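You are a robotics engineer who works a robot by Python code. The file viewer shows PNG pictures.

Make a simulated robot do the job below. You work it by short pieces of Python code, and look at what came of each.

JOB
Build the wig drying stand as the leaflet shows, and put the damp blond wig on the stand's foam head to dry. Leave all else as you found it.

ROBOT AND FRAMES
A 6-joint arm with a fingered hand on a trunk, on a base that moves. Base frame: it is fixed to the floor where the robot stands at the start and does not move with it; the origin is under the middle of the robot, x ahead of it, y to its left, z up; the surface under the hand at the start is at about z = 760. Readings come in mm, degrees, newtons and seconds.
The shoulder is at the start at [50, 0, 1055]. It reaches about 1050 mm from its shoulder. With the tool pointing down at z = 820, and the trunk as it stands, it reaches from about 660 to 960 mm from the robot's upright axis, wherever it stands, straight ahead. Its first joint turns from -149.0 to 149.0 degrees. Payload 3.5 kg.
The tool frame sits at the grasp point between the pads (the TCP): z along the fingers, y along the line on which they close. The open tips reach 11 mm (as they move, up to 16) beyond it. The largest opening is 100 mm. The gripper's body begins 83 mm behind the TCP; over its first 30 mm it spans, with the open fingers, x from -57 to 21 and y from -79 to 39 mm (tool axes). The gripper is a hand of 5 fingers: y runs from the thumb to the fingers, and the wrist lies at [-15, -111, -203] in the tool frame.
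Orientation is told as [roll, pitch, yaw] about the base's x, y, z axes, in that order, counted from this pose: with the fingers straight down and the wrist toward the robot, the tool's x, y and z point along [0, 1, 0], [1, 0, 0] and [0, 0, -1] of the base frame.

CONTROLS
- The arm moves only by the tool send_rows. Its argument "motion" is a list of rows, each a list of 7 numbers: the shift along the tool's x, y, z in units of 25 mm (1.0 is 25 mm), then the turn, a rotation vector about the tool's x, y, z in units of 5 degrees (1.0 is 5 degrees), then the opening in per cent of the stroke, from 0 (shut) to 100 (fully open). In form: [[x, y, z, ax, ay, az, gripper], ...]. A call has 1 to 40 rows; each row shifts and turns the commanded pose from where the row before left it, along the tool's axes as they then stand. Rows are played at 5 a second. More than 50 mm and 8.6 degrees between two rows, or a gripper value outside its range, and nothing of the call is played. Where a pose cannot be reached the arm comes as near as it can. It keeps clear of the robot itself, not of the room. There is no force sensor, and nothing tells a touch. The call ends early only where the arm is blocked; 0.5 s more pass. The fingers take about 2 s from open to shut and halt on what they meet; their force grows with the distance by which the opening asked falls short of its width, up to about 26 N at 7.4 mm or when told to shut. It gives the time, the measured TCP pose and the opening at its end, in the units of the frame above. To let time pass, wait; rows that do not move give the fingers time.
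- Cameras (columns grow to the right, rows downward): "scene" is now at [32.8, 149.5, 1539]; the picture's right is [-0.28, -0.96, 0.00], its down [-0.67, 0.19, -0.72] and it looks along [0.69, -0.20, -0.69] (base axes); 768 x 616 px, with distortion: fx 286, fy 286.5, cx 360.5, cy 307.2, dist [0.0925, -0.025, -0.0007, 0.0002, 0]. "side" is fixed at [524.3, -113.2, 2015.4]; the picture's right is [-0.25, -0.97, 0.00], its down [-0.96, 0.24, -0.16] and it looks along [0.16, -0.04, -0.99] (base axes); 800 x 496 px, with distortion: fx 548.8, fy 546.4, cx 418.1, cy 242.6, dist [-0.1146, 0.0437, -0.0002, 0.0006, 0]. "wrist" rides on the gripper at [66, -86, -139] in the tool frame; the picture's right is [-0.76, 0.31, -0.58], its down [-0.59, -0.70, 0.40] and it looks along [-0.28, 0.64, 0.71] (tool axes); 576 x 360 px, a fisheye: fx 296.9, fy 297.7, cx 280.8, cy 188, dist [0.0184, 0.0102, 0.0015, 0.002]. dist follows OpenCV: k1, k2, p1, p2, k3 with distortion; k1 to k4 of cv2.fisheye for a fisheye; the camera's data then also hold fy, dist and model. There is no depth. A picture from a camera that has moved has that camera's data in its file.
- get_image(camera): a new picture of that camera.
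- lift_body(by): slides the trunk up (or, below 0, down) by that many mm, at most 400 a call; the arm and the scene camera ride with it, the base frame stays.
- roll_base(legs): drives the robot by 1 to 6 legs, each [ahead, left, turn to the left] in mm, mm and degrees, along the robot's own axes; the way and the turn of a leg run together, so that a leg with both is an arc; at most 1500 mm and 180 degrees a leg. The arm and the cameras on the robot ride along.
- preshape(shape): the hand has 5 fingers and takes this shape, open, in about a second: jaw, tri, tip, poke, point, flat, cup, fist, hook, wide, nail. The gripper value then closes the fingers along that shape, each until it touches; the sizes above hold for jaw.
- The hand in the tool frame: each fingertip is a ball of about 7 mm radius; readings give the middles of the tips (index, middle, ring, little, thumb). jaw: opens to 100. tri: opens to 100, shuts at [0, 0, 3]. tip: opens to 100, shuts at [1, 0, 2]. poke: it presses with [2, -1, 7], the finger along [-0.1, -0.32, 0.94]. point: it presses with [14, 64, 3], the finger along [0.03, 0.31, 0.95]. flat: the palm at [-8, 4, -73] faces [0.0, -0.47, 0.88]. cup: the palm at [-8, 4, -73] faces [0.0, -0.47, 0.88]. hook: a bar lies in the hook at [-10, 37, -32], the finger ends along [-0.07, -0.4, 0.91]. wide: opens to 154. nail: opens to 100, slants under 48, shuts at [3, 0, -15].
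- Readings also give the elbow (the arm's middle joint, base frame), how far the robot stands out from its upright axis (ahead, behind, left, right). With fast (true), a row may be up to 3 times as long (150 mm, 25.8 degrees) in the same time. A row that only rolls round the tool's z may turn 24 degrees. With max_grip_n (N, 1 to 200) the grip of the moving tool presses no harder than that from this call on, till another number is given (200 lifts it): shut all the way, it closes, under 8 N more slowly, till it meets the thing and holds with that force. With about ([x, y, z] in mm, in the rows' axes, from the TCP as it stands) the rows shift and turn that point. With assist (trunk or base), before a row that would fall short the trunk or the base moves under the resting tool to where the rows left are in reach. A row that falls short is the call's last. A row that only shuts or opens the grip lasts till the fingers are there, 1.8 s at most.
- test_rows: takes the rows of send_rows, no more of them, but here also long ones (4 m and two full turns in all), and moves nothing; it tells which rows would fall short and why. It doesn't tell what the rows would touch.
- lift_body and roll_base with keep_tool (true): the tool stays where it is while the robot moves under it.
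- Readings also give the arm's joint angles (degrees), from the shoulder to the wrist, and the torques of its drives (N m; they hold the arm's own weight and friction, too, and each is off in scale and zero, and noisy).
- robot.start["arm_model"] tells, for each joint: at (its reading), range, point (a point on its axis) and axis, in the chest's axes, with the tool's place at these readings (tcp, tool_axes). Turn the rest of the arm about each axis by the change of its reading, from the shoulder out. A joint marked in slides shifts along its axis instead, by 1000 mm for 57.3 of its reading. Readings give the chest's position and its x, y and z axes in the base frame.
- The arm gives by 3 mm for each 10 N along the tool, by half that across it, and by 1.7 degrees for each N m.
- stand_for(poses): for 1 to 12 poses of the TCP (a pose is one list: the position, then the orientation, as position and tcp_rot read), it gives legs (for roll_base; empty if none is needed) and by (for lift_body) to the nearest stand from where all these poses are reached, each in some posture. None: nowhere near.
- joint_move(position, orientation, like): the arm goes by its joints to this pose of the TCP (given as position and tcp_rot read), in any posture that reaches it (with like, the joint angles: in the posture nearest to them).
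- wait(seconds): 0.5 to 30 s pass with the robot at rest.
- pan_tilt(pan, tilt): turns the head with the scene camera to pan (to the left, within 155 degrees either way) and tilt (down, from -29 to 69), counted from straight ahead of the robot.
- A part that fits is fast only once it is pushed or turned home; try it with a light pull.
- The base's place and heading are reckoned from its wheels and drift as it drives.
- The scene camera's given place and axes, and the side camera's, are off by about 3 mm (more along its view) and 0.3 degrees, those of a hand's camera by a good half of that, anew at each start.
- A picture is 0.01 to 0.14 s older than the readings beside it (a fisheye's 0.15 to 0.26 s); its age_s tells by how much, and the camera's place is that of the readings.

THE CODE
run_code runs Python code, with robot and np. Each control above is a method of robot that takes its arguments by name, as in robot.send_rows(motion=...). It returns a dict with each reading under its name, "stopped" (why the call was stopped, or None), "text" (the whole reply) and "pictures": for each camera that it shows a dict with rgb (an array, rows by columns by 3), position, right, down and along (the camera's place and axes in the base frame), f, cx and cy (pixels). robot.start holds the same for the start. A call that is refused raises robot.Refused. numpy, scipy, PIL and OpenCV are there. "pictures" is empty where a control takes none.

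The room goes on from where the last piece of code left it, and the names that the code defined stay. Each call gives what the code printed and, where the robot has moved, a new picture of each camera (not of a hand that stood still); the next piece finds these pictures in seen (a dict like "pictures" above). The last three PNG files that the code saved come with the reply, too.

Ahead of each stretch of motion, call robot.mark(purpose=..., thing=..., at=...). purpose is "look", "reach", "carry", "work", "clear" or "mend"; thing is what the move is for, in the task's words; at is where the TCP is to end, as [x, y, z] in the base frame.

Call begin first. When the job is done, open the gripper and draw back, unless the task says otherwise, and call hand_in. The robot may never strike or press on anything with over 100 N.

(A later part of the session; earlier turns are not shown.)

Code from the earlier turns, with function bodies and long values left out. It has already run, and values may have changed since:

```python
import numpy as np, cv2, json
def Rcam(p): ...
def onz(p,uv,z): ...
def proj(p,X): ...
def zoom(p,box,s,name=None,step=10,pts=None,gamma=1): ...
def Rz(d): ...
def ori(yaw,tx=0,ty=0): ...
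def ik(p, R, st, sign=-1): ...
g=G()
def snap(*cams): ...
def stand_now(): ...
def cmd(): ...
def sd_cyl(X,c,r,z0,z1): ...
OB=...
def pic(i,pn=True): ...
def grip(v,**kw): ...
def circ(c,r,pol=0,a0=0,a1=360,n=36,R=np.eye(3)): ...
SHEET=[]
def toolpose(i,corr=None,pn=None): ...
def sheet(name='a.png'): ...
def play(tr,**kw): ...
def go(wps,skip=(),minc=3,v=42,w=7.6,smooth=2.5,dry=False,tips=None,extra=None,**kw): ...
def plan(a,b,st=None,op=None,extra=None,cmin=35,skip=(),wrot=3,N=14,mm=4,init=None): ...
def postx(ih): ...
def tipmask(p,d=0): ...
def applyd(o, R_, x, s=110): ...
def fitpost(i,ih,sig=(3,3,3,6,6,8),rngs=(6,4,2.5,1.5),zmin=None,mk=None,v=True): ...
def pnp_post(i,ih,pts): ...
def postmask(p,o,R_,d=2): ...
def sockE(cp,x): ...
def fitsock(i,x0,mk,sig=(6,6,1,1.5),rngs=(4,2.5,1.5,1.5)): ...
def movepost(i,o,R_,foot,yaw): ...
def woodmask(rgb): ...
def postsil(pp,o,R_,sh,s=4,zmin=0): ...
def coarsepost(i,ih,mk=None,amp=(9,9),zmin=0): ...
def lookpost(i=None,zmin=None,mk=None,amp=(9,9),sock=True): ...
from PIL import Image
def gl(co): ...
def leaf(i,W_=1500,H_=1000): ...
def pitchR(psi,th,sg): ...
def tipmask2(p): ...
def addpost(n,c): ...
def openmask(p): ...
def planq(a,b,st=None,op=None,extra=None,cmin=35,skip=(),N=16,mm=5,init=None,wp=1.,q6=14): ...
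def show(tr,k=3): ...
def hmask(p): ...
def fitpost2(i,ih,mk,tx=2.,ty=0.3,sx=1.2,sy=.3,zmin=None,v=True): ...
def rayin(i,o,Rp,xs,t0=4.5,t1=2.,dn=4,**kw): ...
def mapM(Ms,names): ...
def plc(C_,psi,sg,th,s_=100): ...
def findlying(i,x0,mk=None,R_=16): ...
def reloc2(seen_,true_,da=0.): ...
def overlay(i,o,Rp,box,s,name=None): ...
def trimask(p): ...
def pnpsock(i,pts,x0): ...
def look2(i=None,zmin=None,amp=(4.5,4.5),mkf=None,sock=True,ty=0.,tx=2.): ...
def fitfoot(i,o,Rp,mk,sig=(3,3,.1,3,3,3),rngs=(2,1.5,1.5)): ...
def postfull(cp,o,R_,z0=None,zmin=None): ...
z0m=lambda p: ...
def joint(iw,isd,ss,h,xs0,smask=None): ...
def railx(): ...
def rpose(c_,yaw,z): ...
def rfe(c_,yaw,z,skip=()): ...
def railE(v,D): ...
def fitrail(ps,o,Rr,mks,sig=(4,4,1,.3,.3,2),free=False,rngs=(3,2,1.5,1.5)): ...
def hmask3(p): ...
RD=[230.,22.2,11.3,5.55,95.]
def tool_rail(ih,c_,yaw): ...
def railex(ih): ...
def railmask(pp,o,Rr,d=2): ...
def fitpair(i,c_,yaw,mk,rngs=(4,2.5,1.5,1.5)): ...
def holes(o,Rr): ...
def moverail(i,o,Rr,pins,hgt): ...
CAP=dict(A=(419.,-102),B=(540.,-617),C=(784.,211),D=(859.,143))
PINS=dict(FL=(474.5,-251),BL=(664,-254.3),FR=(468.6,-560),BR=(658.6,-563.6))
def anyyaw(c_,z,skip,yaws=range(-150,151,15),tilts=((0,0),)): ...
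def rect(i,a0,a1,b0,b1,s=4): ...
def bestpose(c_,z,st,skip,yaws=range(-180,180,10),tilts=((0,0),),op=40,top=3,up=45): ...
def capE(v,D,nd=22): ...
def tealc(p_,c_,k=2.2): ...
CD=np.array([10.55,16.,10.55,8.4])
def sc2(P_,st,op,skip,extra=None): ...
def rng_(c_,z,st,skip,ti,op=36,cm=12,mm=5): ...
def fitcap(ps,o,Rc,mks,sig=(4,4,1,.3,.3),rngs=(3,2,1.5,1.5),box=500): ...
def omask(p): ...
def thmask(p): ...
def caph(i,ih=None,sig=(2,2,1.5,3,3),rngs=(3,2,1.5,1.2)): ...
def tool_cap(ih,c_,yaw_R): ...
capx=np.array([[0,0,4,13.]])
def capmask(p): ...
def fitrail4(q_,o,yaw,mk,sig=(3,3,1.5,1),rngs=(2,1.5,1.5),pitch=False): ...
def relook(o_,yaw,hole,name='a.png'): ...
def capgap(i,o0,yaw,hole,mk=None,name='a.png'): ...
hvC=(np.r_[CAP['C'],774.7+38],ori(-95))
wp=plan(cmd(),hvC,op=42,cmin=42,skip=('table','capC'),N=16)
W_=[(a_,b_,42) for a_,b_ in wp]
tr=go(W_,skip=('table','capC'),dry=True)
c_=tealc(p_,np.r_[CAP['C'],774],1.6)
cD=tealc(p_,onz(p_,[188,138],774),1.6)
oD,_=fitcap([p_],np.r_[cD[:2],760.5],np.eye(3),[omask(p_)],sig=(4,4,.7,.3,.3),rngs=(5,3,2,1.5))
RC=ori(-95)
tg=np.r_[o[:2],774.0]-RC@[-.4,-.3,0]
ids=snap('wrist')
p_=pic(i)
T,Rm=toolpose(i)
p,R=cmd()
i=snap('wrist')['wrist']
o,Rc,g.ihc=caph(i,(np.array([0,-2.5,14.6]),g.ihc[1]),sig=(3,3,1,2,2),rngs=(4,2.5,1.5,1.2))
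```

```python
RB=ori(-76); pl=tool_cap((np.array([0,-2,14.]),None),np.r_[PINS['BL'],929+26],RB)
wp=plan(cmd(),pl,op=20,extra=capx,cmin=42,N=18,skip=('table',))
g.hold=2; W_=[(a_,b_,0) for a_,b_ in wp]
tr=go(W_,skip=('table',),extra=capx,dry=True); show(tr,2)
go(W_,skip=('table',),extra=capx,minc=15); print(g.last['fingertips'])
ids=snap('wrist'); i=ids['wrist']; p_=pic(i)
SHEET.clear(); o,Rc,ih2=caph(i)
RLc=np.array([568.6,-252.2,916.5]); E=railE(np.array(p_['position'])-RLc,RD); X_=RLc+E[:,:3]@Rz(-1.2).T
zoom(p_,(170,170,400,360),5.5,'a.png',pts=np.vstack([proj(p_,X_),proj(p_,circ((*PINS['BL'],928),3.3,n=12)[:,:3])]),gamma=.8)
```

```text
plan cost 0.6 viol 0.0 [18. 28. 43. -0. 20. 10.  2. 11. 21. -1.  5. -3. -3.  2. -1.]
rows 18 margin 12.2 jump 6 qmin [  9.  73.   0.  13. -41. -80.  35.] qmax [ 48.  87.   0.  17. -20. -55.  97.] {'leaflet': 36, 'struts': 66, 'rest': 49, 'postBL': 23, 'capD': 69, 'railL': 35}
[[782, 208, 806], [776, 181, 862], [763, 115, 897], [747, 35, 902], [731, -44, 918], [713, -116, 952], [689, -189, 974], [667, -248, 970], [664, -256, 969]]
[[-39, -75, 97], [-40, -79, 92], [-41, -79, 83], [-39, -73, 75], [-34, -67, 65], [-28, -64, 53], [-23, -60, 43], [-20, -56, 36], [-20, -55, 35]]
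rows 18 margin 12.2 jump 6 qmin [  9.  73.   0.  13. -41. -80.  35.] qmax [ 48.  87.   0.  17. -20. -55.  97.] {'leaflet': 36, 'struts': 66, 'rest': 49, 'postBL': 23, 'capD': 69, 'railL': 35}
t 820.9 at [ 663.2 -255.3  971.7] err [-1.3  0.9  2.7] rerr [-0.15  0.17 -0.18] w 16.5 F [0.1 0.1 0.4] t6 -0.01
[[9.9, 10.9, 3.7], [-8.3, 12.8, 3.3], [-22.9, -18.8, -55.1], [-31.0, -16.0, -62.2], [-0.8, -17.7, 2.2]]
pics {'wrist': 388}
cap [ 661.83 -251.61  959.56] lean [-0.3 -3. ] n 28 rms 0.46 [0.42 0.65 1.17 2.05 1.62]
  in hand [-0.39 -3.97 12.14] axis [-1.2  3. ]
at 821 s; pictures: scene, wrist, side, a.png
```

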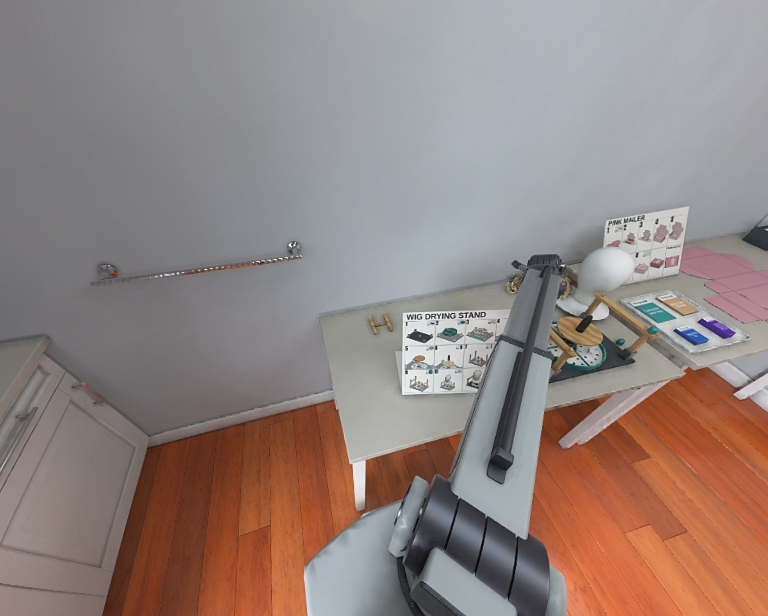

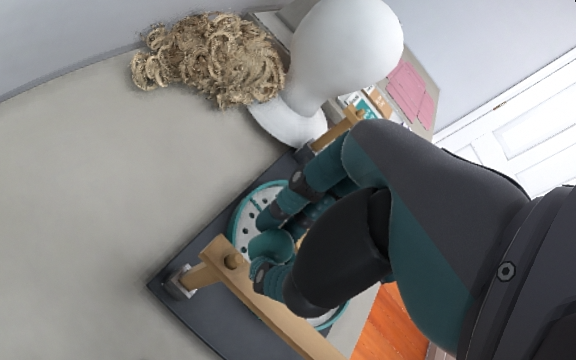

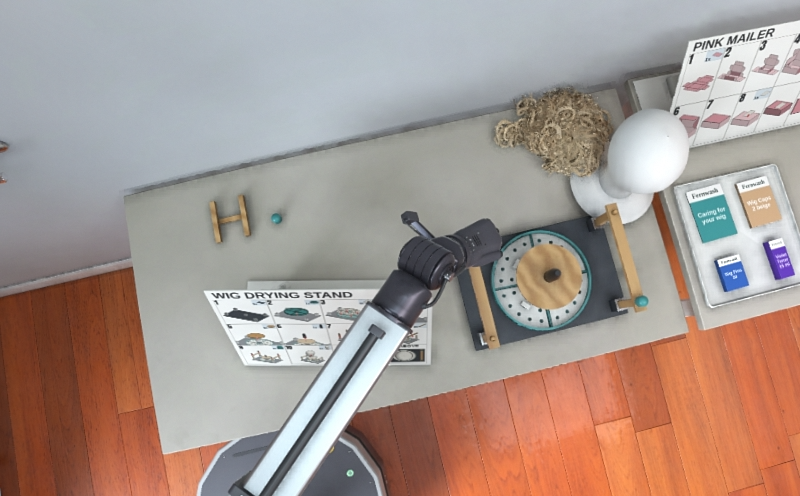

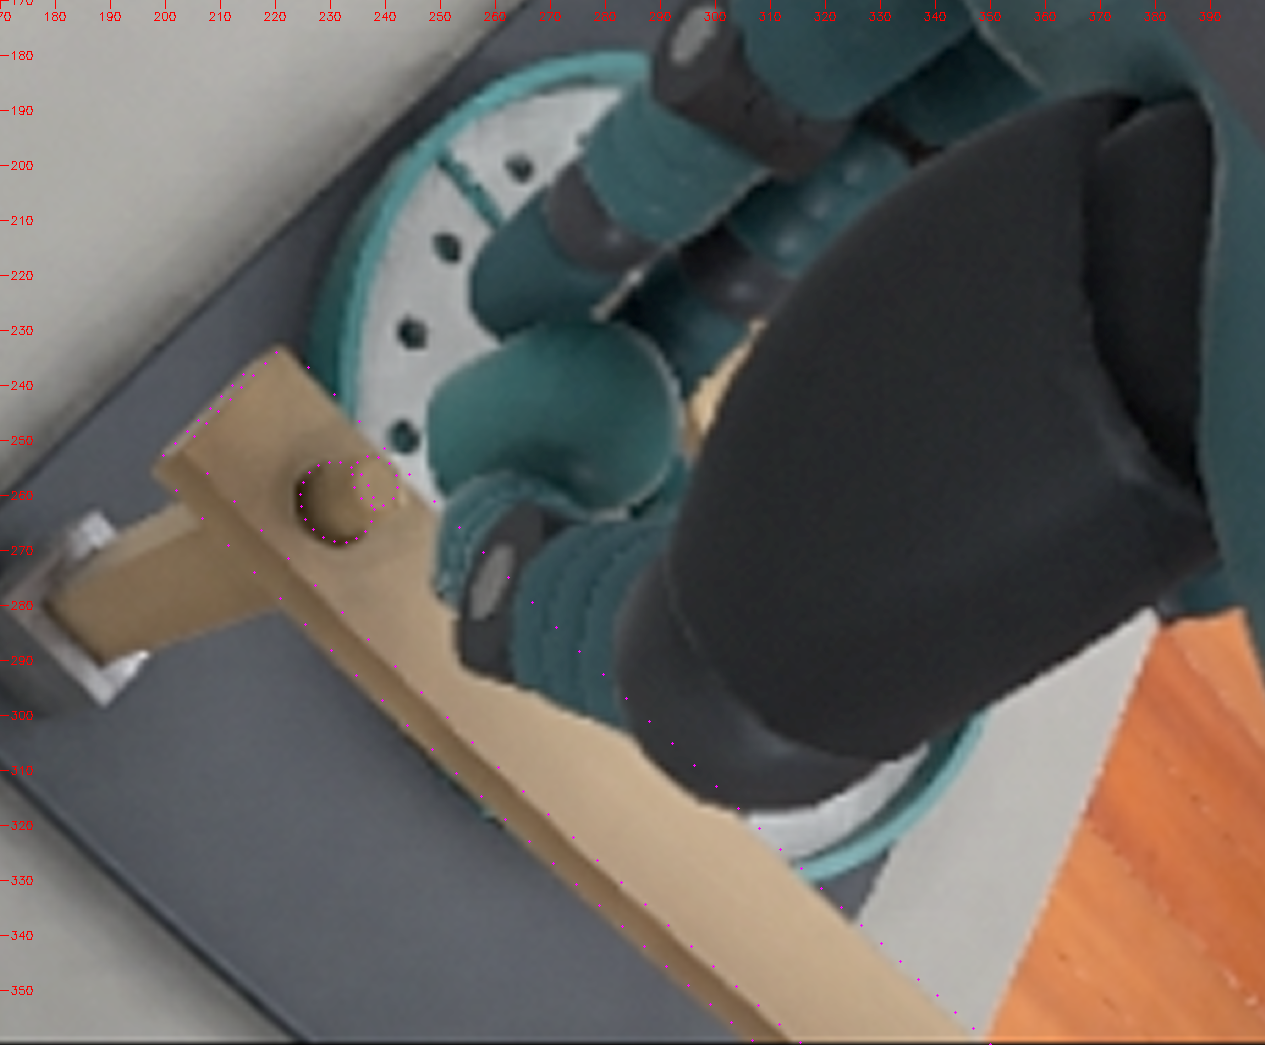

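```python
def aimcap(i,o0,yaw,hole,ih,zt=13.8,zs=1.):
    q_=pic(i); SHEET.clear(); o_,Rr=fitrail4(q_,o0,yaw,capmask(q_),sig=(4,4,zs,1),rngs=(3,2,1.5,1.5)); h=o_+Rr@[hole*95,0,0]
    T,Rm=toolpose(i); oc,Rc=fitcap([q_],T+Rm@ih[0],Rm@ih[1],[thmask(q_)],sig=(2,2,1.5,3,3),rngs=(2,1.5,1.2),box=800); cp=np.array(q_['position']); g.camcap=(cp,Rcam(q_),oc,Rc)
    d=(oc-cp)/(cp[2]-oc[2]); oc2=oc+d*(zt-(T[2]-oc[2])); print('hole',h.round(1),'cap',oc.round(1),'->',oc2.round(1),'move',(h-oc2).round(1)); sheet(); return h-oc2,o_,Rr
mv,o_,Rr=aimcap(i,RLc,-1.2,1,ih2)
```

```text
rail [ 569.21 -251.32  916.54] yaw -1.26 [] n 97 rms 0.48 [0.12 0.33 0.67 0.08]
cap [ 661.96 -251.28  960.17] lean [-0.7 -2.1] n 29 rms 0.49 [0.42 0.57 1.05 1.87 1.58]
hole [ 664.2 -253.4  916.5] cap [ 662.  -251.3  960.2] -> [ 661.3 -252.7  957.9] move [  2.9  -0.7 -41.4]
at 821 s; pictures: a.png
```

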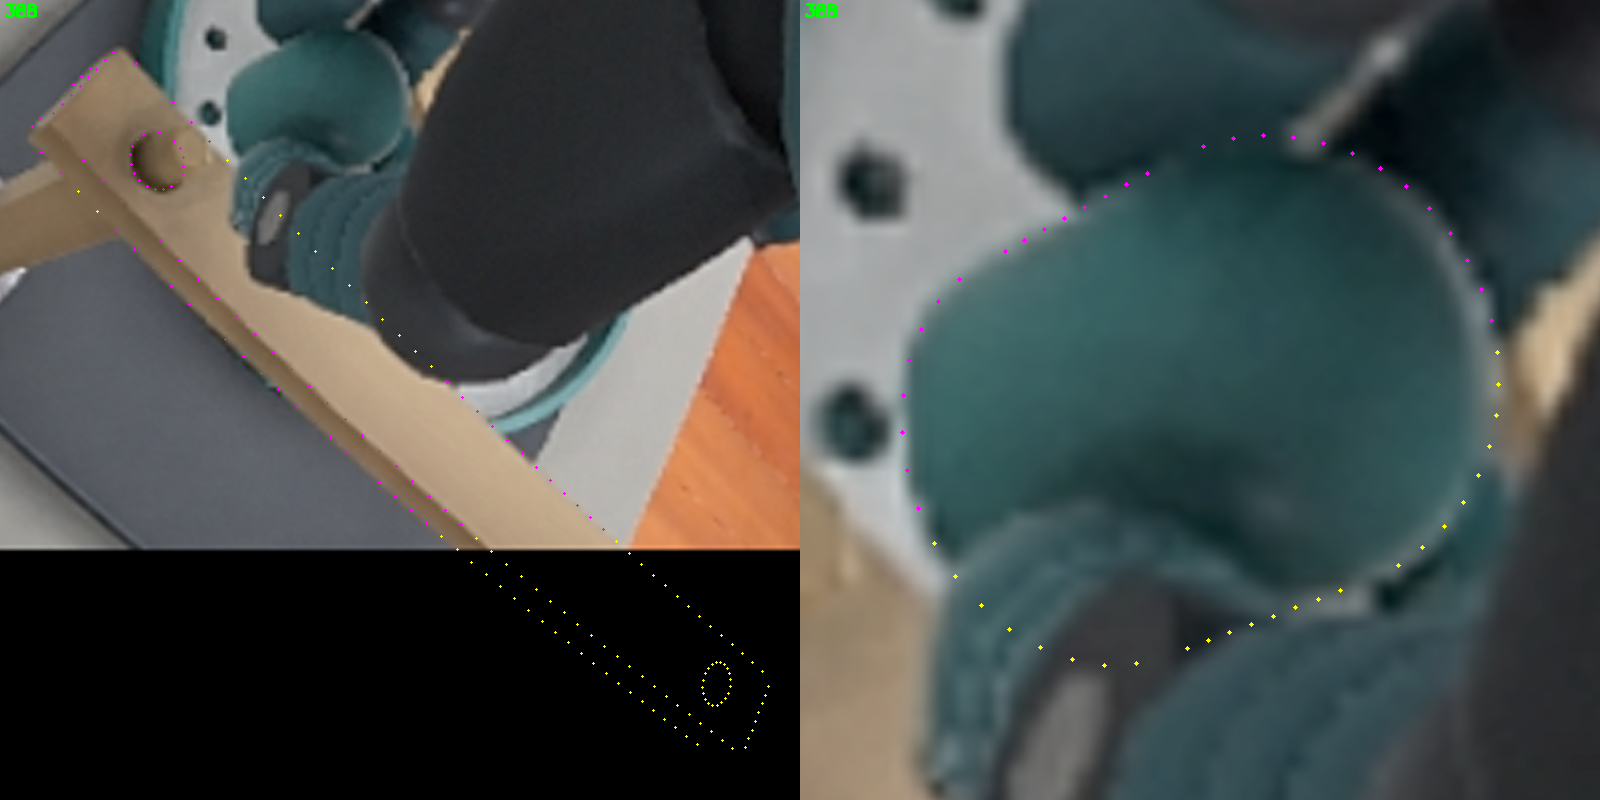

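```python
p,R=cmd(); q0=np.r_[p[:2]+mv[:2],0]
g.hold=2; go([(q0+[0,0,947],R,0,10),(q0+[0,0,935],R,0,3)],skip=('table','postBL','railL')); print(g.last['fingertips'])
i3,o3,Rr3=relook(o_,-1.2,1)
```

```text
rows 11 margin 10.4 jump 1 qmin [ 48.  84.   0.  17. -21. -55.  35.] qmax [ 48.  87.   0.  17. -20. -53.  36.] {'leaflet': 32}
t 823.3 at [ 667.  -256.9  936.4] err [-0.3  0.   1.4] rerr [-0.15  0.17 -0.18] w 16.4 F [-0.1  0.1  0.4] t6 0.0
[[8.1, 11.4, 2.9], [-9.0, 11.7, 3.8], [-22.9, -18.8, -55.1], [-31.0, -16.0, -62.2], [-0.1, -18.2, 2.3]]
pics {'wrist': 389}
rail [ 570.44 -252.11  916.38] yaw -1.58 [] n 58 rms 0.52 [0.18 0.62 1.06 0.12]
cap [ 667.68 -252.81  925.22] lean [-1.  -1.4] n 30 rms 0.38 [0.41 0.57 1.08 1.86 1.43]
hole [ 665.4 -254.7  916.4] cap-hole [2.3 1.9 8.8] cap slip [0.7 0.6 0.7] if unslipped [1.6 1.3 8.2]
at 823 s; pictures: scene, wrist, side, a.png
```

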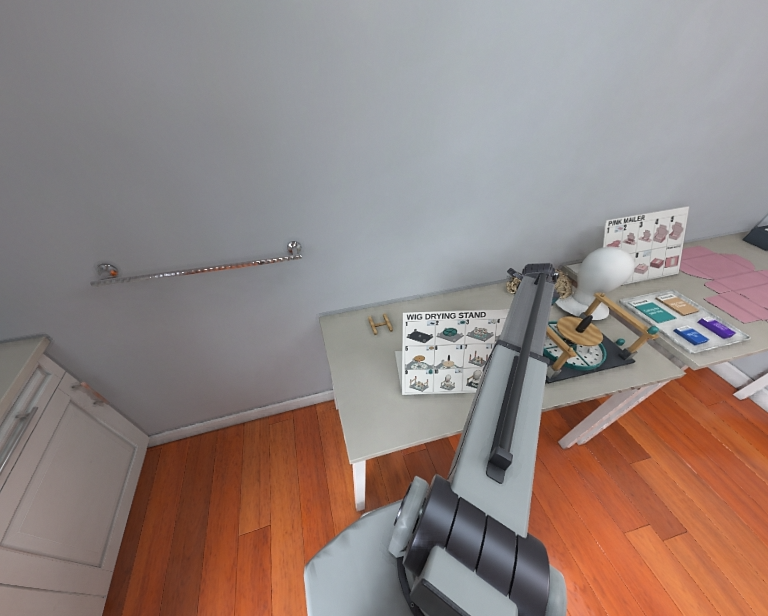

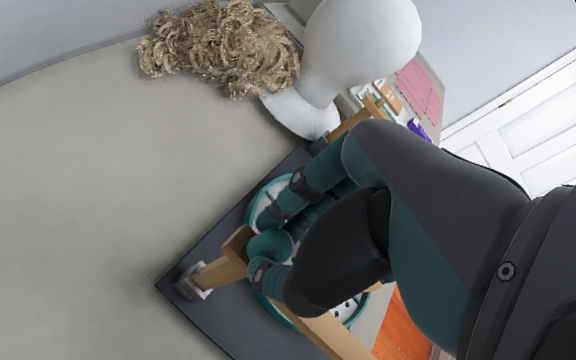

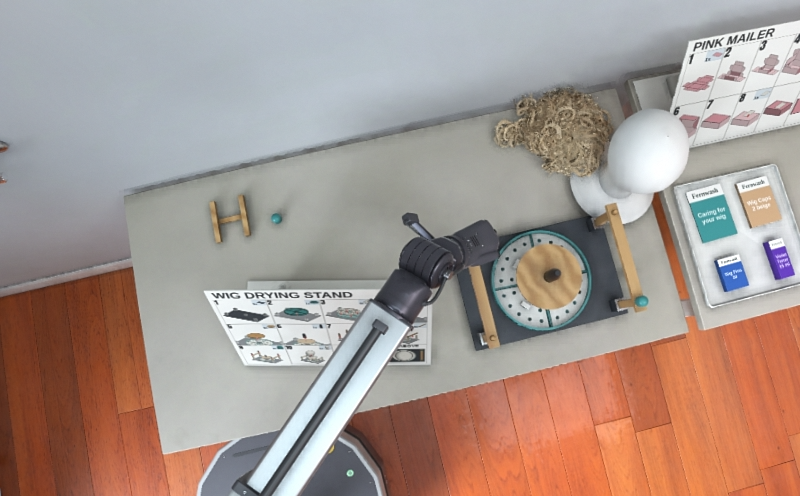

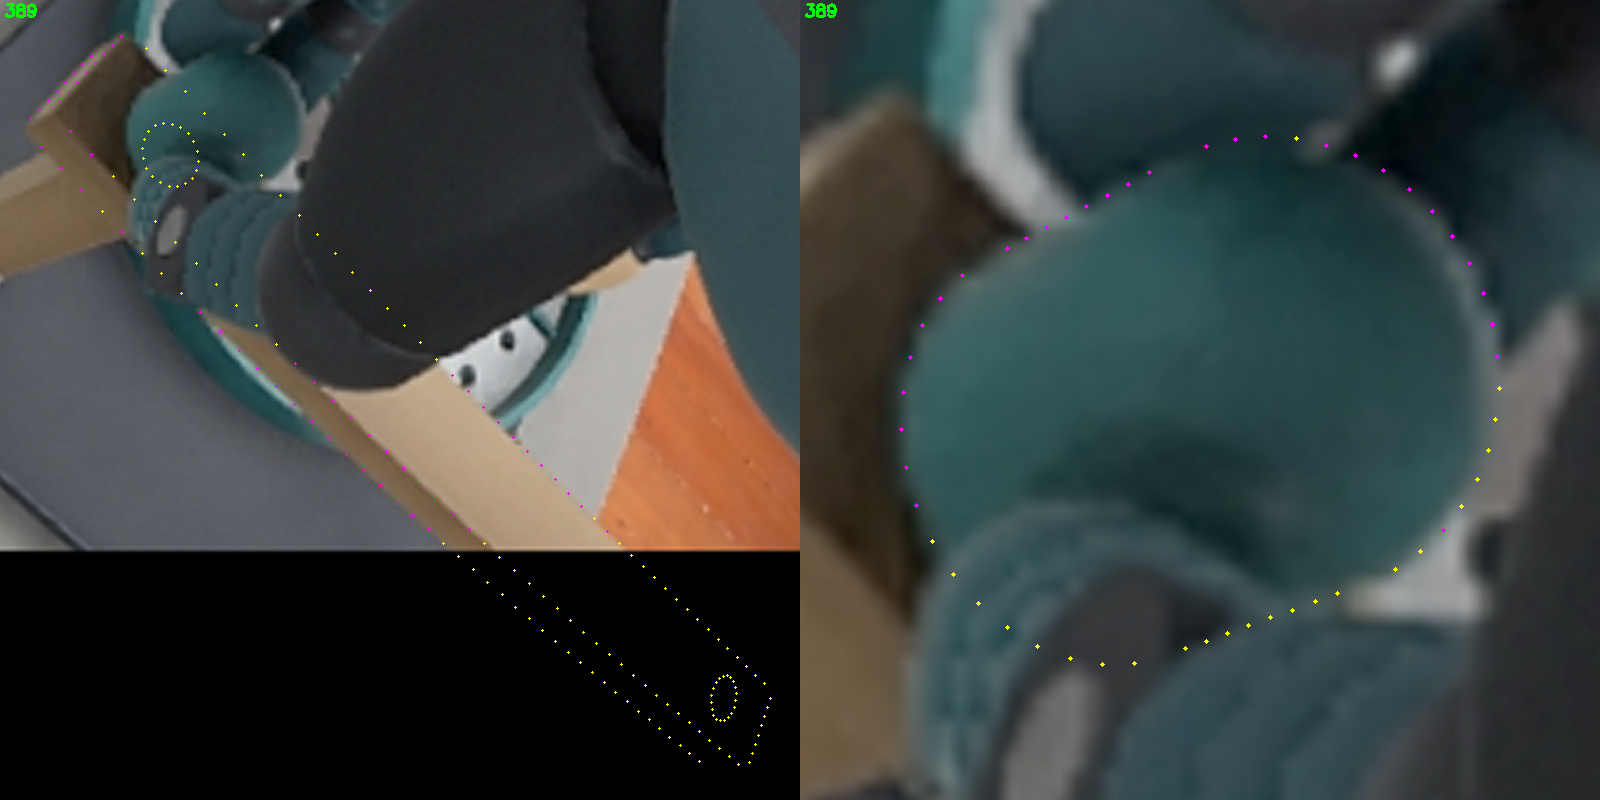

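```python
p,R=cmd(); robot.mark(purpose='work',thing='second cap',at=np.r_[p[:2],929].tolist())
g.hold=2; go([(np.r_[p[:2],921.5],R,0,2.2)],skip=('table','postBL','railL'),max_grip_n=13); print(g.last['fingertips'])
i4,o3,Rr3=relook(o3,-1.5,1)
```

```text
rows 11 margin 9.9 jump 0 qmin [ 48.  83.   0.  17. -21. -53.  36.] qmax [ 48.  84.   0.  17. -21. -52.  37.] {'leaflet': 25}
t 825.6 at [ 666.3 -256.9  928.9] err [-1.   0.   7.4] rerr [-0.41  0.   -0.28] w 13.3 F [ 0.3 -0.2 13.7] t6 -0.09
[[8.3, 9.1, 3.1], [-9.1, 10.9, 3.2], [-22.9, -18.8, -55.1], [-31.0, -16.0, -62.2], [-1.1, -17.1, 1.8]]
pics {'wrist': 390}
rail [ 568.63 -252.24  915.41] yaw -1.55 [] n 53 rms 0.37 [0.17 0.62 0.96 0.13]
cap [ 665.52 -251.87  920.91] lean [-1.4  0.7] n 26 rms 0.45 [0.73 0.95 1.77 2.26 1.81]
hole [ 663.6 -254.8  915.4] cap-hole [1.9 2.9 5.5] cap slip [-0.2  0.8  3.3] if unslipped [2.1 2.1 2.2]
at 826 s; pictures: scene, wrist, side, a.png
```

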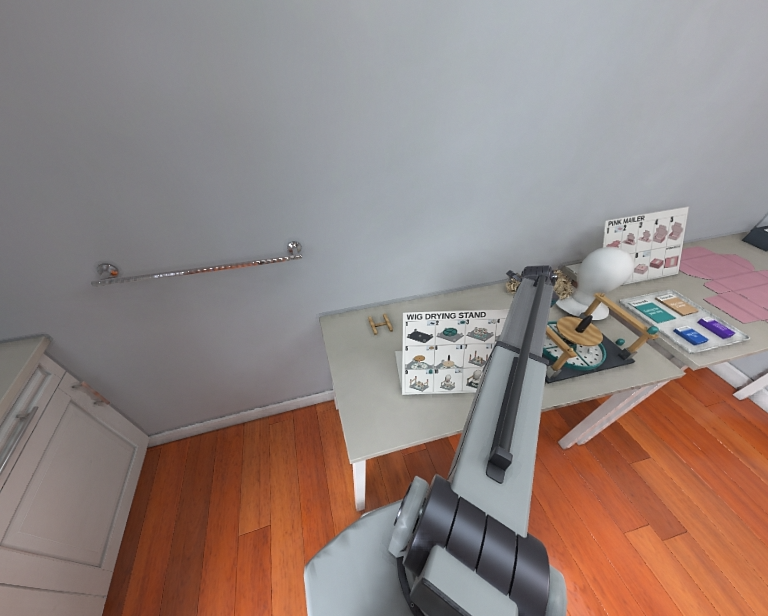

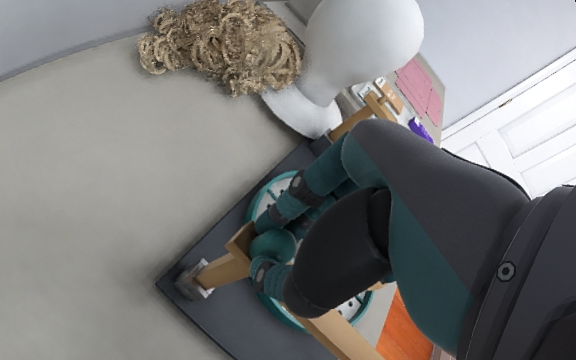

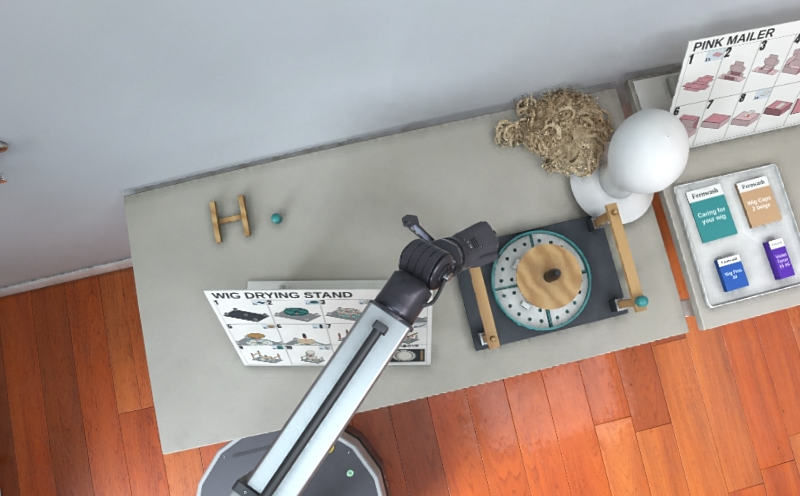

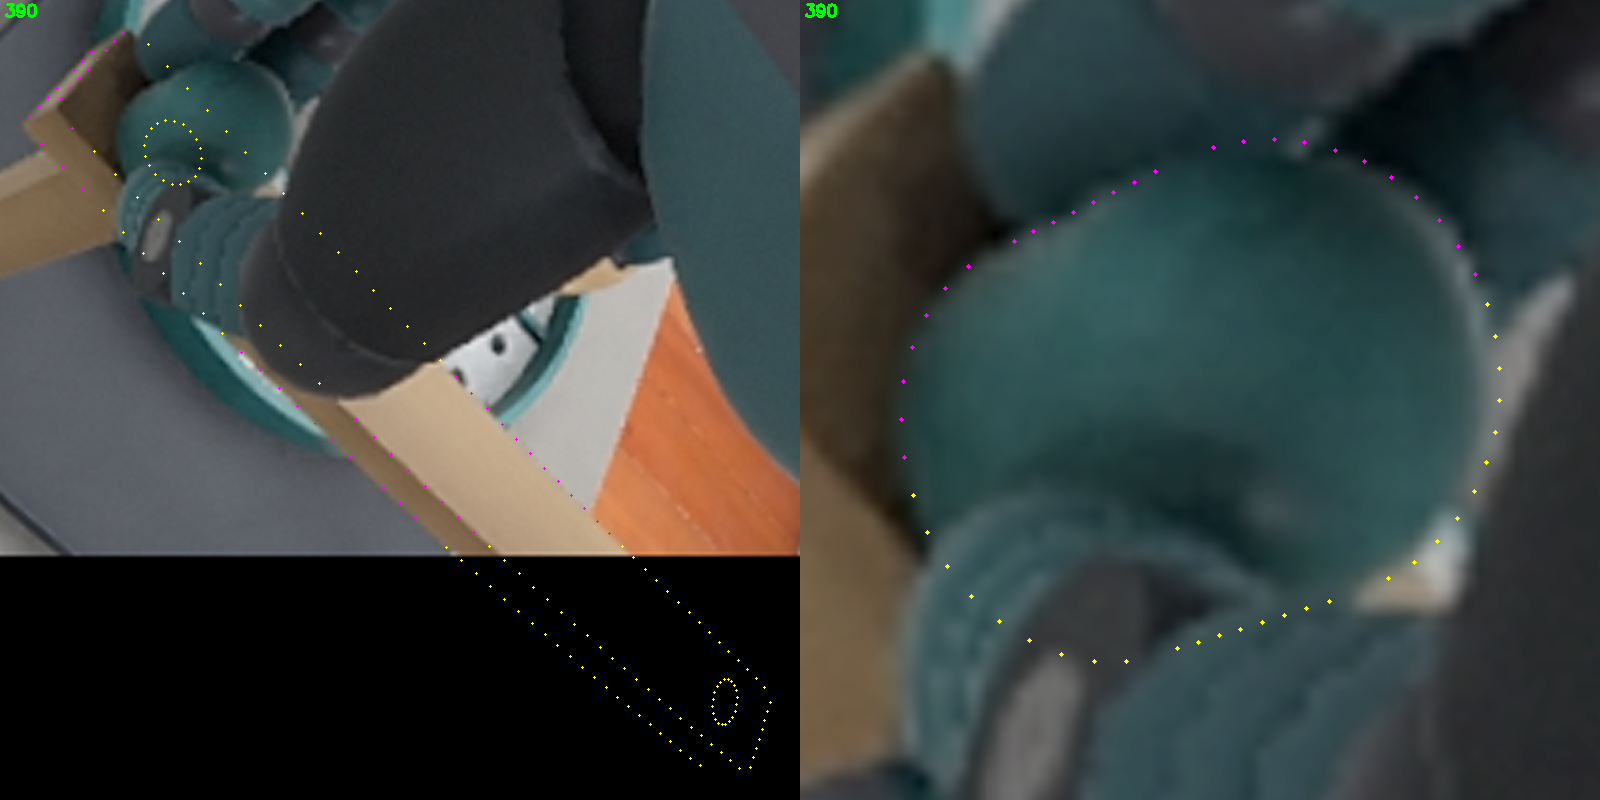

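```python
p,R=cmd(); g.hold=2; go([(np.r_[p[:2],930],R,0,4.5),(np.r_[p[:2],936.5],R,0,2.5)],skip=('table','postBL','railL')); print(g.last['fingertips'])
i5=snap('wrist')['wrist']
Image.fromarray(np.hstack([zoom(pic(k),(165,195,315,315),3.5,gamma=.6,step=20) for k in (i3,i4,i5)])).save('a.png')
```

```text
rows 9 margin 9.9 jump 0 qmin [ 48.  84.   0.  17. -21. -53.  36.] qmax [ 48.  85.   0.  17. -21. -52.  37.] {'leaflet': 26}
t 827.5 at [ 666.6 -256.3  937.1] err [-0.8  0.6  0.6] rerr [-0.24  0.15 -0.18] w 11.9 F [-0.6  0.1  0.1] t6 0.04
[[8.3, 9.1, 3.1], [-8.7, 11.6, 4.0], [-23.1, -18.9, -54.9], [-31.3, -17.1, -63.8], [-1.7, -17.3, 2.7]]
pics {'wrist': 391}
at 828 s; pictures: scene, wrist, side, a.png
```

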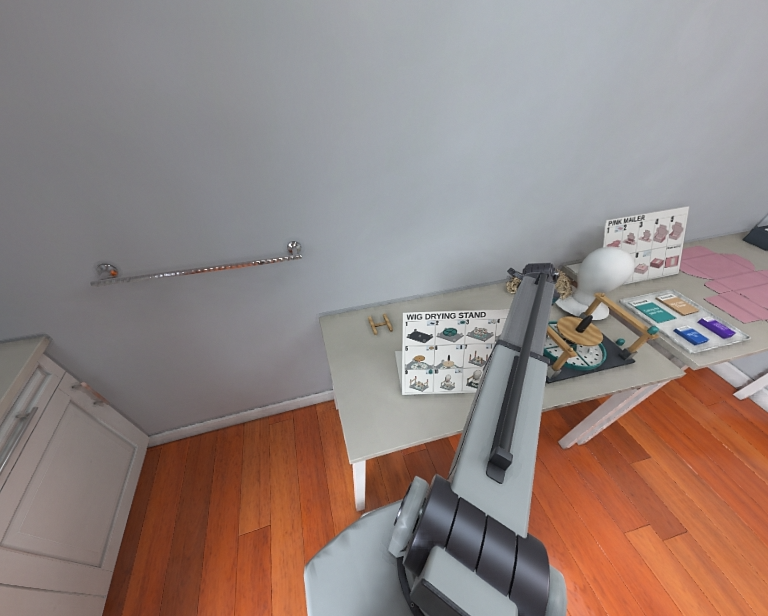

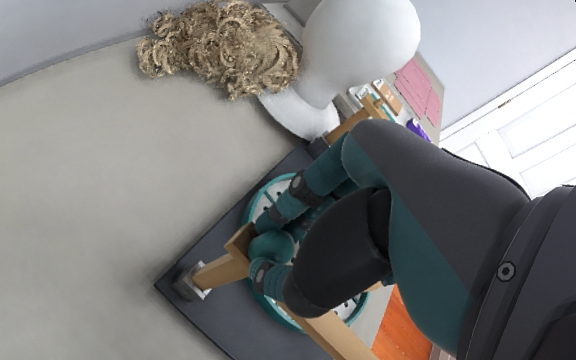

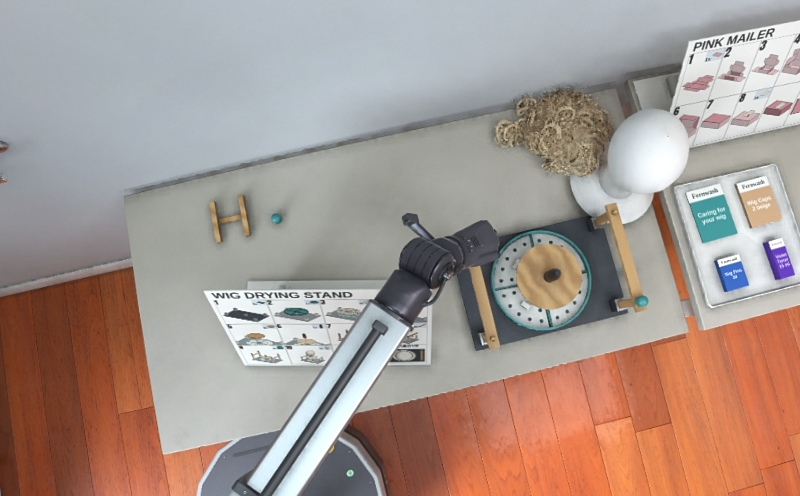

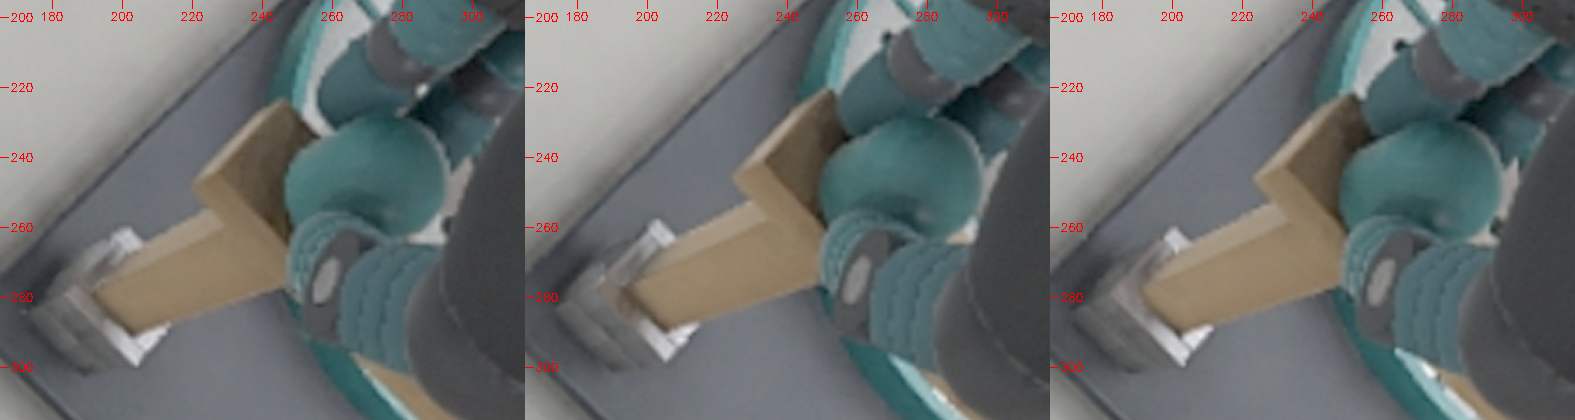

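```python
st=stand_now(); print(np.round(st,1),CAP['D'])
for tx in (0,-4,-8,-12):
    for ty in (0,5,10,15,20):
        b=bestpose(CAP['D'],774.5,st,('table','capD'),yaws=range(-135,-70,3),tilts=[(tx,ty)],top=99); b=[a_ for a_ in b if a_[4]>=4.5]; b.sort(key=lambda a_:-a_[6])
        print((tx,ty),[(a_[1],float(a_[4]),a_[5],a_[6]) for a_ in b[:2]])
```

```text
[  55.5  422.6    0.  1214.2] (np.float64(857.6533153599005), np.float64(144.87691591221528))
(0, 0) [(-93, 4.8, 'leaflet', 4), (-90, 6.5, 'leaflet', 2)]
(0, 5) [(-102, 4.7, 'leaflet', 7), (-99, 6.5, 'leaflet', 5)]
(0, 10) [(-108, 6.1, 'leaflet', 10), (-105, 8.0, 'leaflet', 8)]
(0, 15) [(-117, 4.9, 'leaflet', 17), (-114, 6.9, 'leaflet', 15)]
(0, 20) [(-123, 4.8, 'leaflet', 24), (-120, 7.0, 'leaflet', 22)]
(-4, 0) [(-93, 4.6, 'leaflet', 14), (-90, 6.6, 'leaflet', 13)]
(-4, 5) [(-99, 5.9, 'leaflet', 16), (-96, 7.9, 'leaflet', 14)]
(-4, 10) [(-108, 4.8, 'leaflet', 20), (-105, 6.9, 'leaflet', 19)]
(-4, 15) [(-114, 5.1, 'leaflet', 25), (-111, 7.4, 'leaflet', 23)]
(-4, 20) [(-117, 7.2, 'rest', 25), (-120, 4.8, 'rest', 25)]
(-8, 0) [(-90, 6.5, 'rest', 22), (-87, 8.7, 'leaflet', 21)]
(-8, 5) [(-99, 5.1, 'rest', 23), (-96, 7.3, 'rest', 22)]
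(-8, 10) [(-105, 5.6, 'rest', 23), (-102, 7.9, 'rest', 22)]
(-8, 15) [(-111, 5.6, 'rest', 23), (-108, 8.0, 'rest', 22)]
(-8, 20) [(-117, 5.0, 'rest', 23), (-114, 7.5, 'rest', 22)]
(-12, 0) [(-78, 15.3, 'rest', 21), (-81, 13.1, 'rest', 21)]
(-12, 5) [(-84, 15.8, 'rest', 21), (-87, 13.6, 'rest', 21)]
(-12, 10) [(-87, 18.4, 'rest', 21), (-102, 6.6, 'rest', 21)]
(-12, 15) [(-108, 6.3, 'rest', 21), (-90, 20.7, 'rest', 20)]
(-12, 20) [(-93, 22.7, 'rest', 20), (-108, 10.7, 'rest', 20)]
at 828 s; pictures: none, as the robot has not moved
```

```python
p,R=cmd(); g.hold=0; pz=np.r_[p[:2],926.5]
go([(pz,R,0,4)],skip=('table','postBL','railL'))
robot.mark(purpose='clear',thing='second cap',at=(pz+[0,0,40]).tolist())
play([(pz+[0,0,2],R,40.)],max_grip_n=8)
OB['capBL']=lambda X:sd_cyl(X,(664,-254.3),11,917,942)
RD_=ori(-87,-7,0); hvD=(np.r_[CAP['D'],774.5+38],RD_); up=(pz+[0,0,38],R)
wp=plan(up,hvD,op=42,cmin=42,skip=('table','capD'),N=18)
g.hold=2; W_=[(up[0],R,40,16)]+[(a_,b_,42) for a_,b_ in wp]; tr=go(W_,skip=('table','capD','capBL','postBL','railL'),dry=True); show(tr,2)
print('FL',rng_(PINS['FL'],931.5,stand_now(),('postFL','railL'),(-7,0),cm=20,mm=8))
```

```text
rows 5 margin 10.3 jump 0 qmin [ 48.  84.   0.  17. -21. -53.  36.] qmax [ 48.  84.   0.  17. -21. -52.  36.] {'leaflet': 28}
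t 829.0 at [ 666.5 -256.   929.9] err [-0.9  0.9  3.4] rerr [-0.34  0.12 -0.18] w 14.3 F [-0.4  0.4  5.3] t6 0.01
t 829.7 at [ 667.  -257.7  929. ] err [-0.4 -0.8  0.5] rerr [-0.17  0.27 -0.18] w 15.7 F [-0.5  0.6  2.2] t6 0.01
plan cost 1.0 viol 0.0 [ 27.  38.  67.  -9. -44.   4.   6.  10.  17.  -6.   6.  -4.   3.  -4.   3.]
rows 20 margin 10.5 jump 6 qmin [ 10.  74.   0.  15. -51. -80.  36.] qmax [ 48.  88.   0.  17. -21. -52.  91.] {'wall': 63, 'leaflet': 19, 'rest': 43}
[[667, -257, 932], [670, -254, 957], [701, -213, 986], [739, -144, 981], [768, -71, 953], [795, 4, 932], [825, 79, 917], [851, 139, 879], [858, 146, 821], [858, 145, 812]]
[[-21, -52, 36], [-21, -54, 36], [-24, -57, 41], [-32, -60, 52], [-42, -65, 64], [-48, -72, 74], [-51, -79, 81], [-49, -79, 87], [-47, -70, 91], [-46, -69, 91]]
FL [-150, -140, -130, -120, -100, -90, -80, -70, -60, -50, -40, -30, -20, -10, 0, 10]
at 830 s; pictures: scene, wrist, side
```

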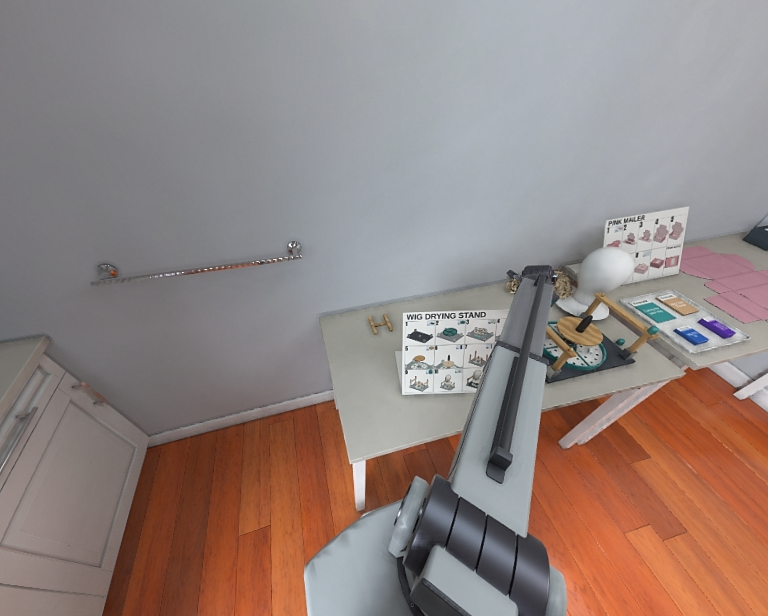

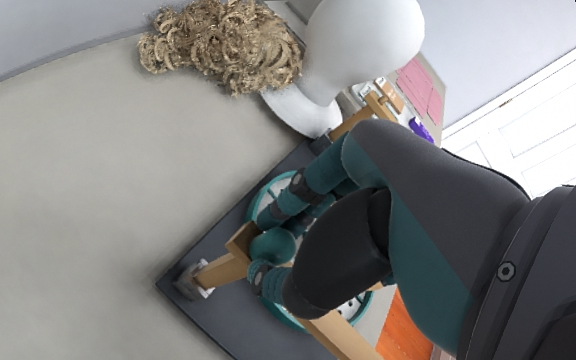

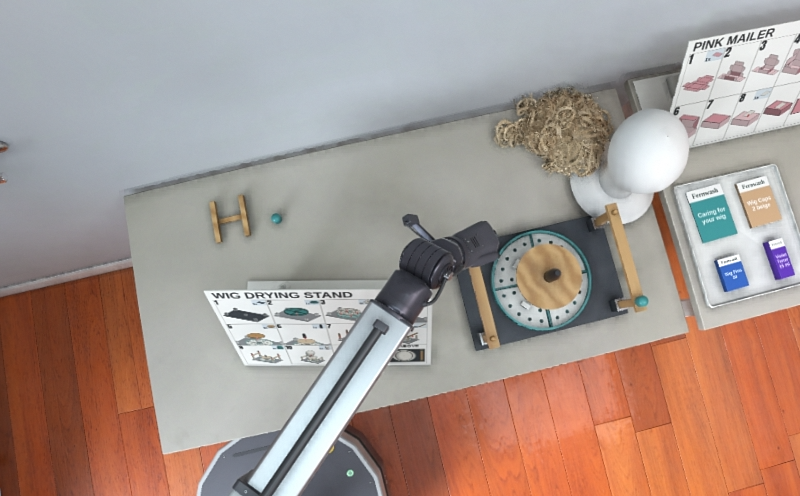

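```python
grip(42)
assert g.last['gripper_width']>33
robot.mark(purpose='reach',thing='third cap',at=hvD[0].tolist())
go(W_,skip=('table','capD','capBL','postBL','railL'),minc=15)
ids=snap('wrist','side','scene'); i=ids['wrist']; p_=pic(i)
zoom(p_,(130,120,360,330),5,'a.png',pts=proj(p_,np.r_[CAP['D'],760.5]+capE(np.array(p_['position'])-np.r_[CAP['D'],760.5],CD)[:,:3]),gamma=.8)
```

```text
t 830.9 at [ 667.1 -257.8  928.7] err [-0.3 -0.9  0.2] rerr [-0.15  0.17 -0.18] w 39.9 F [-0.1  0.3  0.5] t6 0.01
  tips [[8.6, 27.8, 4.6], [-8.9, 28.1, 3.7], [-24.0, -16.2, -41.0], [-33.3, -16.0, -48.5], [0.1, -29.1, 2.6]]
rows 20 margin 10.5 jump 6 qmin [ 10.  74.   0.  15. -51. -80.  36.] qmax [ 48.  88.   0.  17. -21. -52.  91.] {'wall': 63, 'leaflet': 19, 'rest': 43}
t 835.7 at [856.2 145.4 814.2] err [-1.5  0.5  1.7] rerr [-0.12  0.39  0.07] w 41.4 F [-0.6  0.7  0.9] t6 -0.01
pics {'wrist': 392, 'side': 393, 'scene': 394}
at 836 s; pictures: scene, wrist, side, a.png
```

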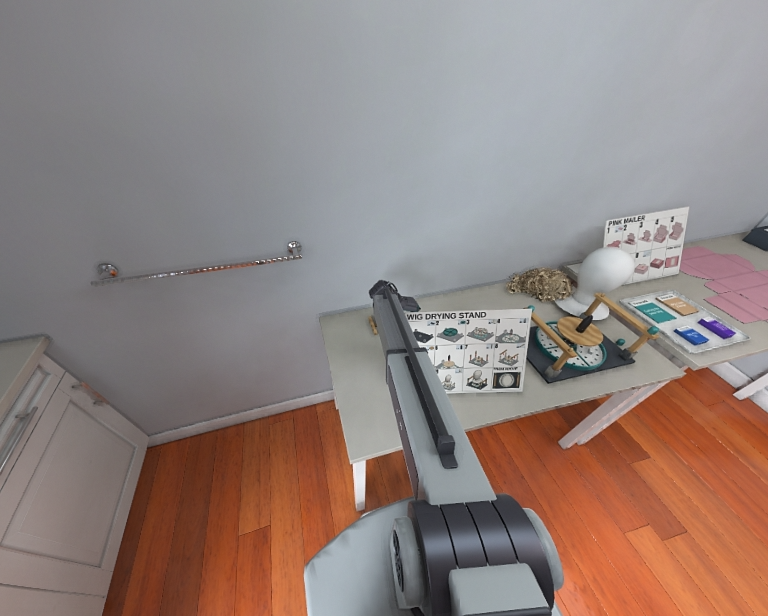

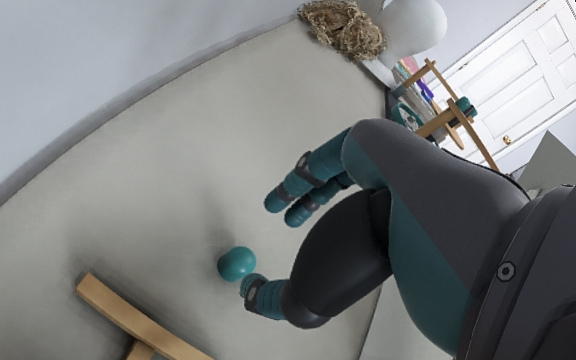

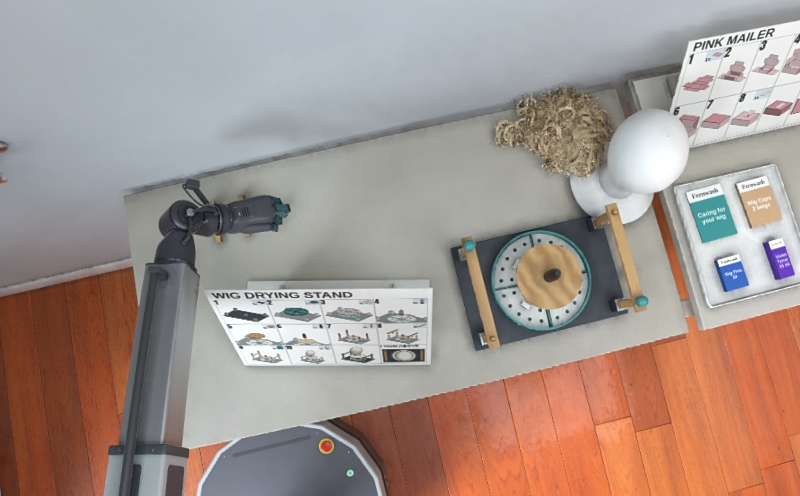

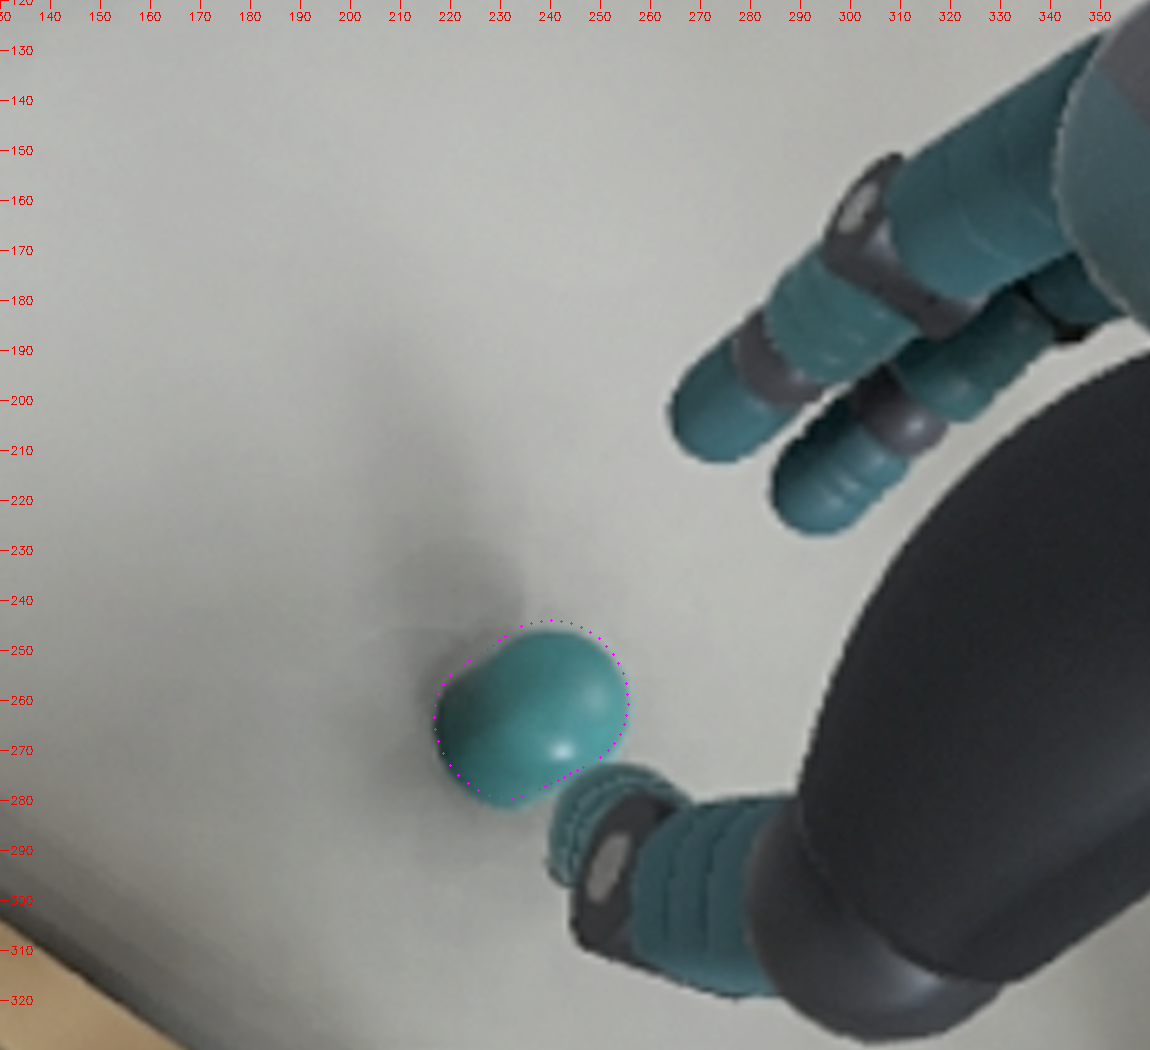

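```python
SHEET.clear(); o,Rc=fitcap([p_],np.r_[CAP['D'],760.5]+[-.7,1.3,0],np.eye(3),[omask(p_)],sig=(4,4,.7,.3,.3))
zoom(p_,(415,50,510,175),10,'b.png',gamma=.8)
p,R=cmd(); T,Rm=toolpose(i); tg=np.r_[o[:2]+(p-T)[:2]*.4,770.5]-RD_@[-.4,-1.2,3.3]; print(tg)
robot.mark(purpose='reach',thing='third cap',at=tg.tolist())
g.hold=1; go([(tg+[0,0,20],RD_,40),(tg,RD_,38,10)],skip=('table','capD'))
grip(0,max_grip_n=8)
ids=snap('wrist'); i=ids['wrist']; p_=pic(i)
SHEET.clear(); T,Rm=toolpose(i); o,Rc,g.ihc=caph(i,(Rm.T@(o-T),Rm.T),sig=(3,3,1,.5,.5),rngs=(4,2.5,1.5,1.2)); sheet()
```

```text
cap [856.98 145.98 760.29] lean [-0.1  0. ] n 45 rms 0.25 [0.17 0.31 0.49 0.29 0.31]
[858.01 145.01 773.92]
rows 6 margin 8.7 jump 1 qmin [ 11.  71.   0.  17. -47. -69.  92.] qmax [ 11.  74.   0.  18. -46. -67.  93.] {'leaflet': 19, 'rest': 23}
t 836.9 at [856.9 146.3 776.1] err [-1.1  1.3  2.2] rerr [-0.12  0.29  0.08] w 37.8 F [-0.1  0.3  1.7] t6 -0.01
t 838.4 at [857.  146.3 775.7] err [-1.   1.3  1.8] rerr [-0.02  0.4   0.07] w 16.2 F [-0.3  0.3  0.2] t6 0.02
  tips [[7.4, 14.6, 3.6], [-9.1, 12.4, 4.1], [-24.5, -17.6, -41.8], [-33.1, -15.9, -50.4], [-0.3, -16.8, 2.7]]
pics {'wrist': 395}
cap [857.41 150.25 761.29] lean [ 0. -0.] n 37 rms 0.41 [0.24 0.48 0.55 0.49 0.46]
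  in hand [ 0.7  -5.68 13.82] axis [-0.4  7. ]
at 838 s; pictures: scene, wrist, side, b.png, a.png
```

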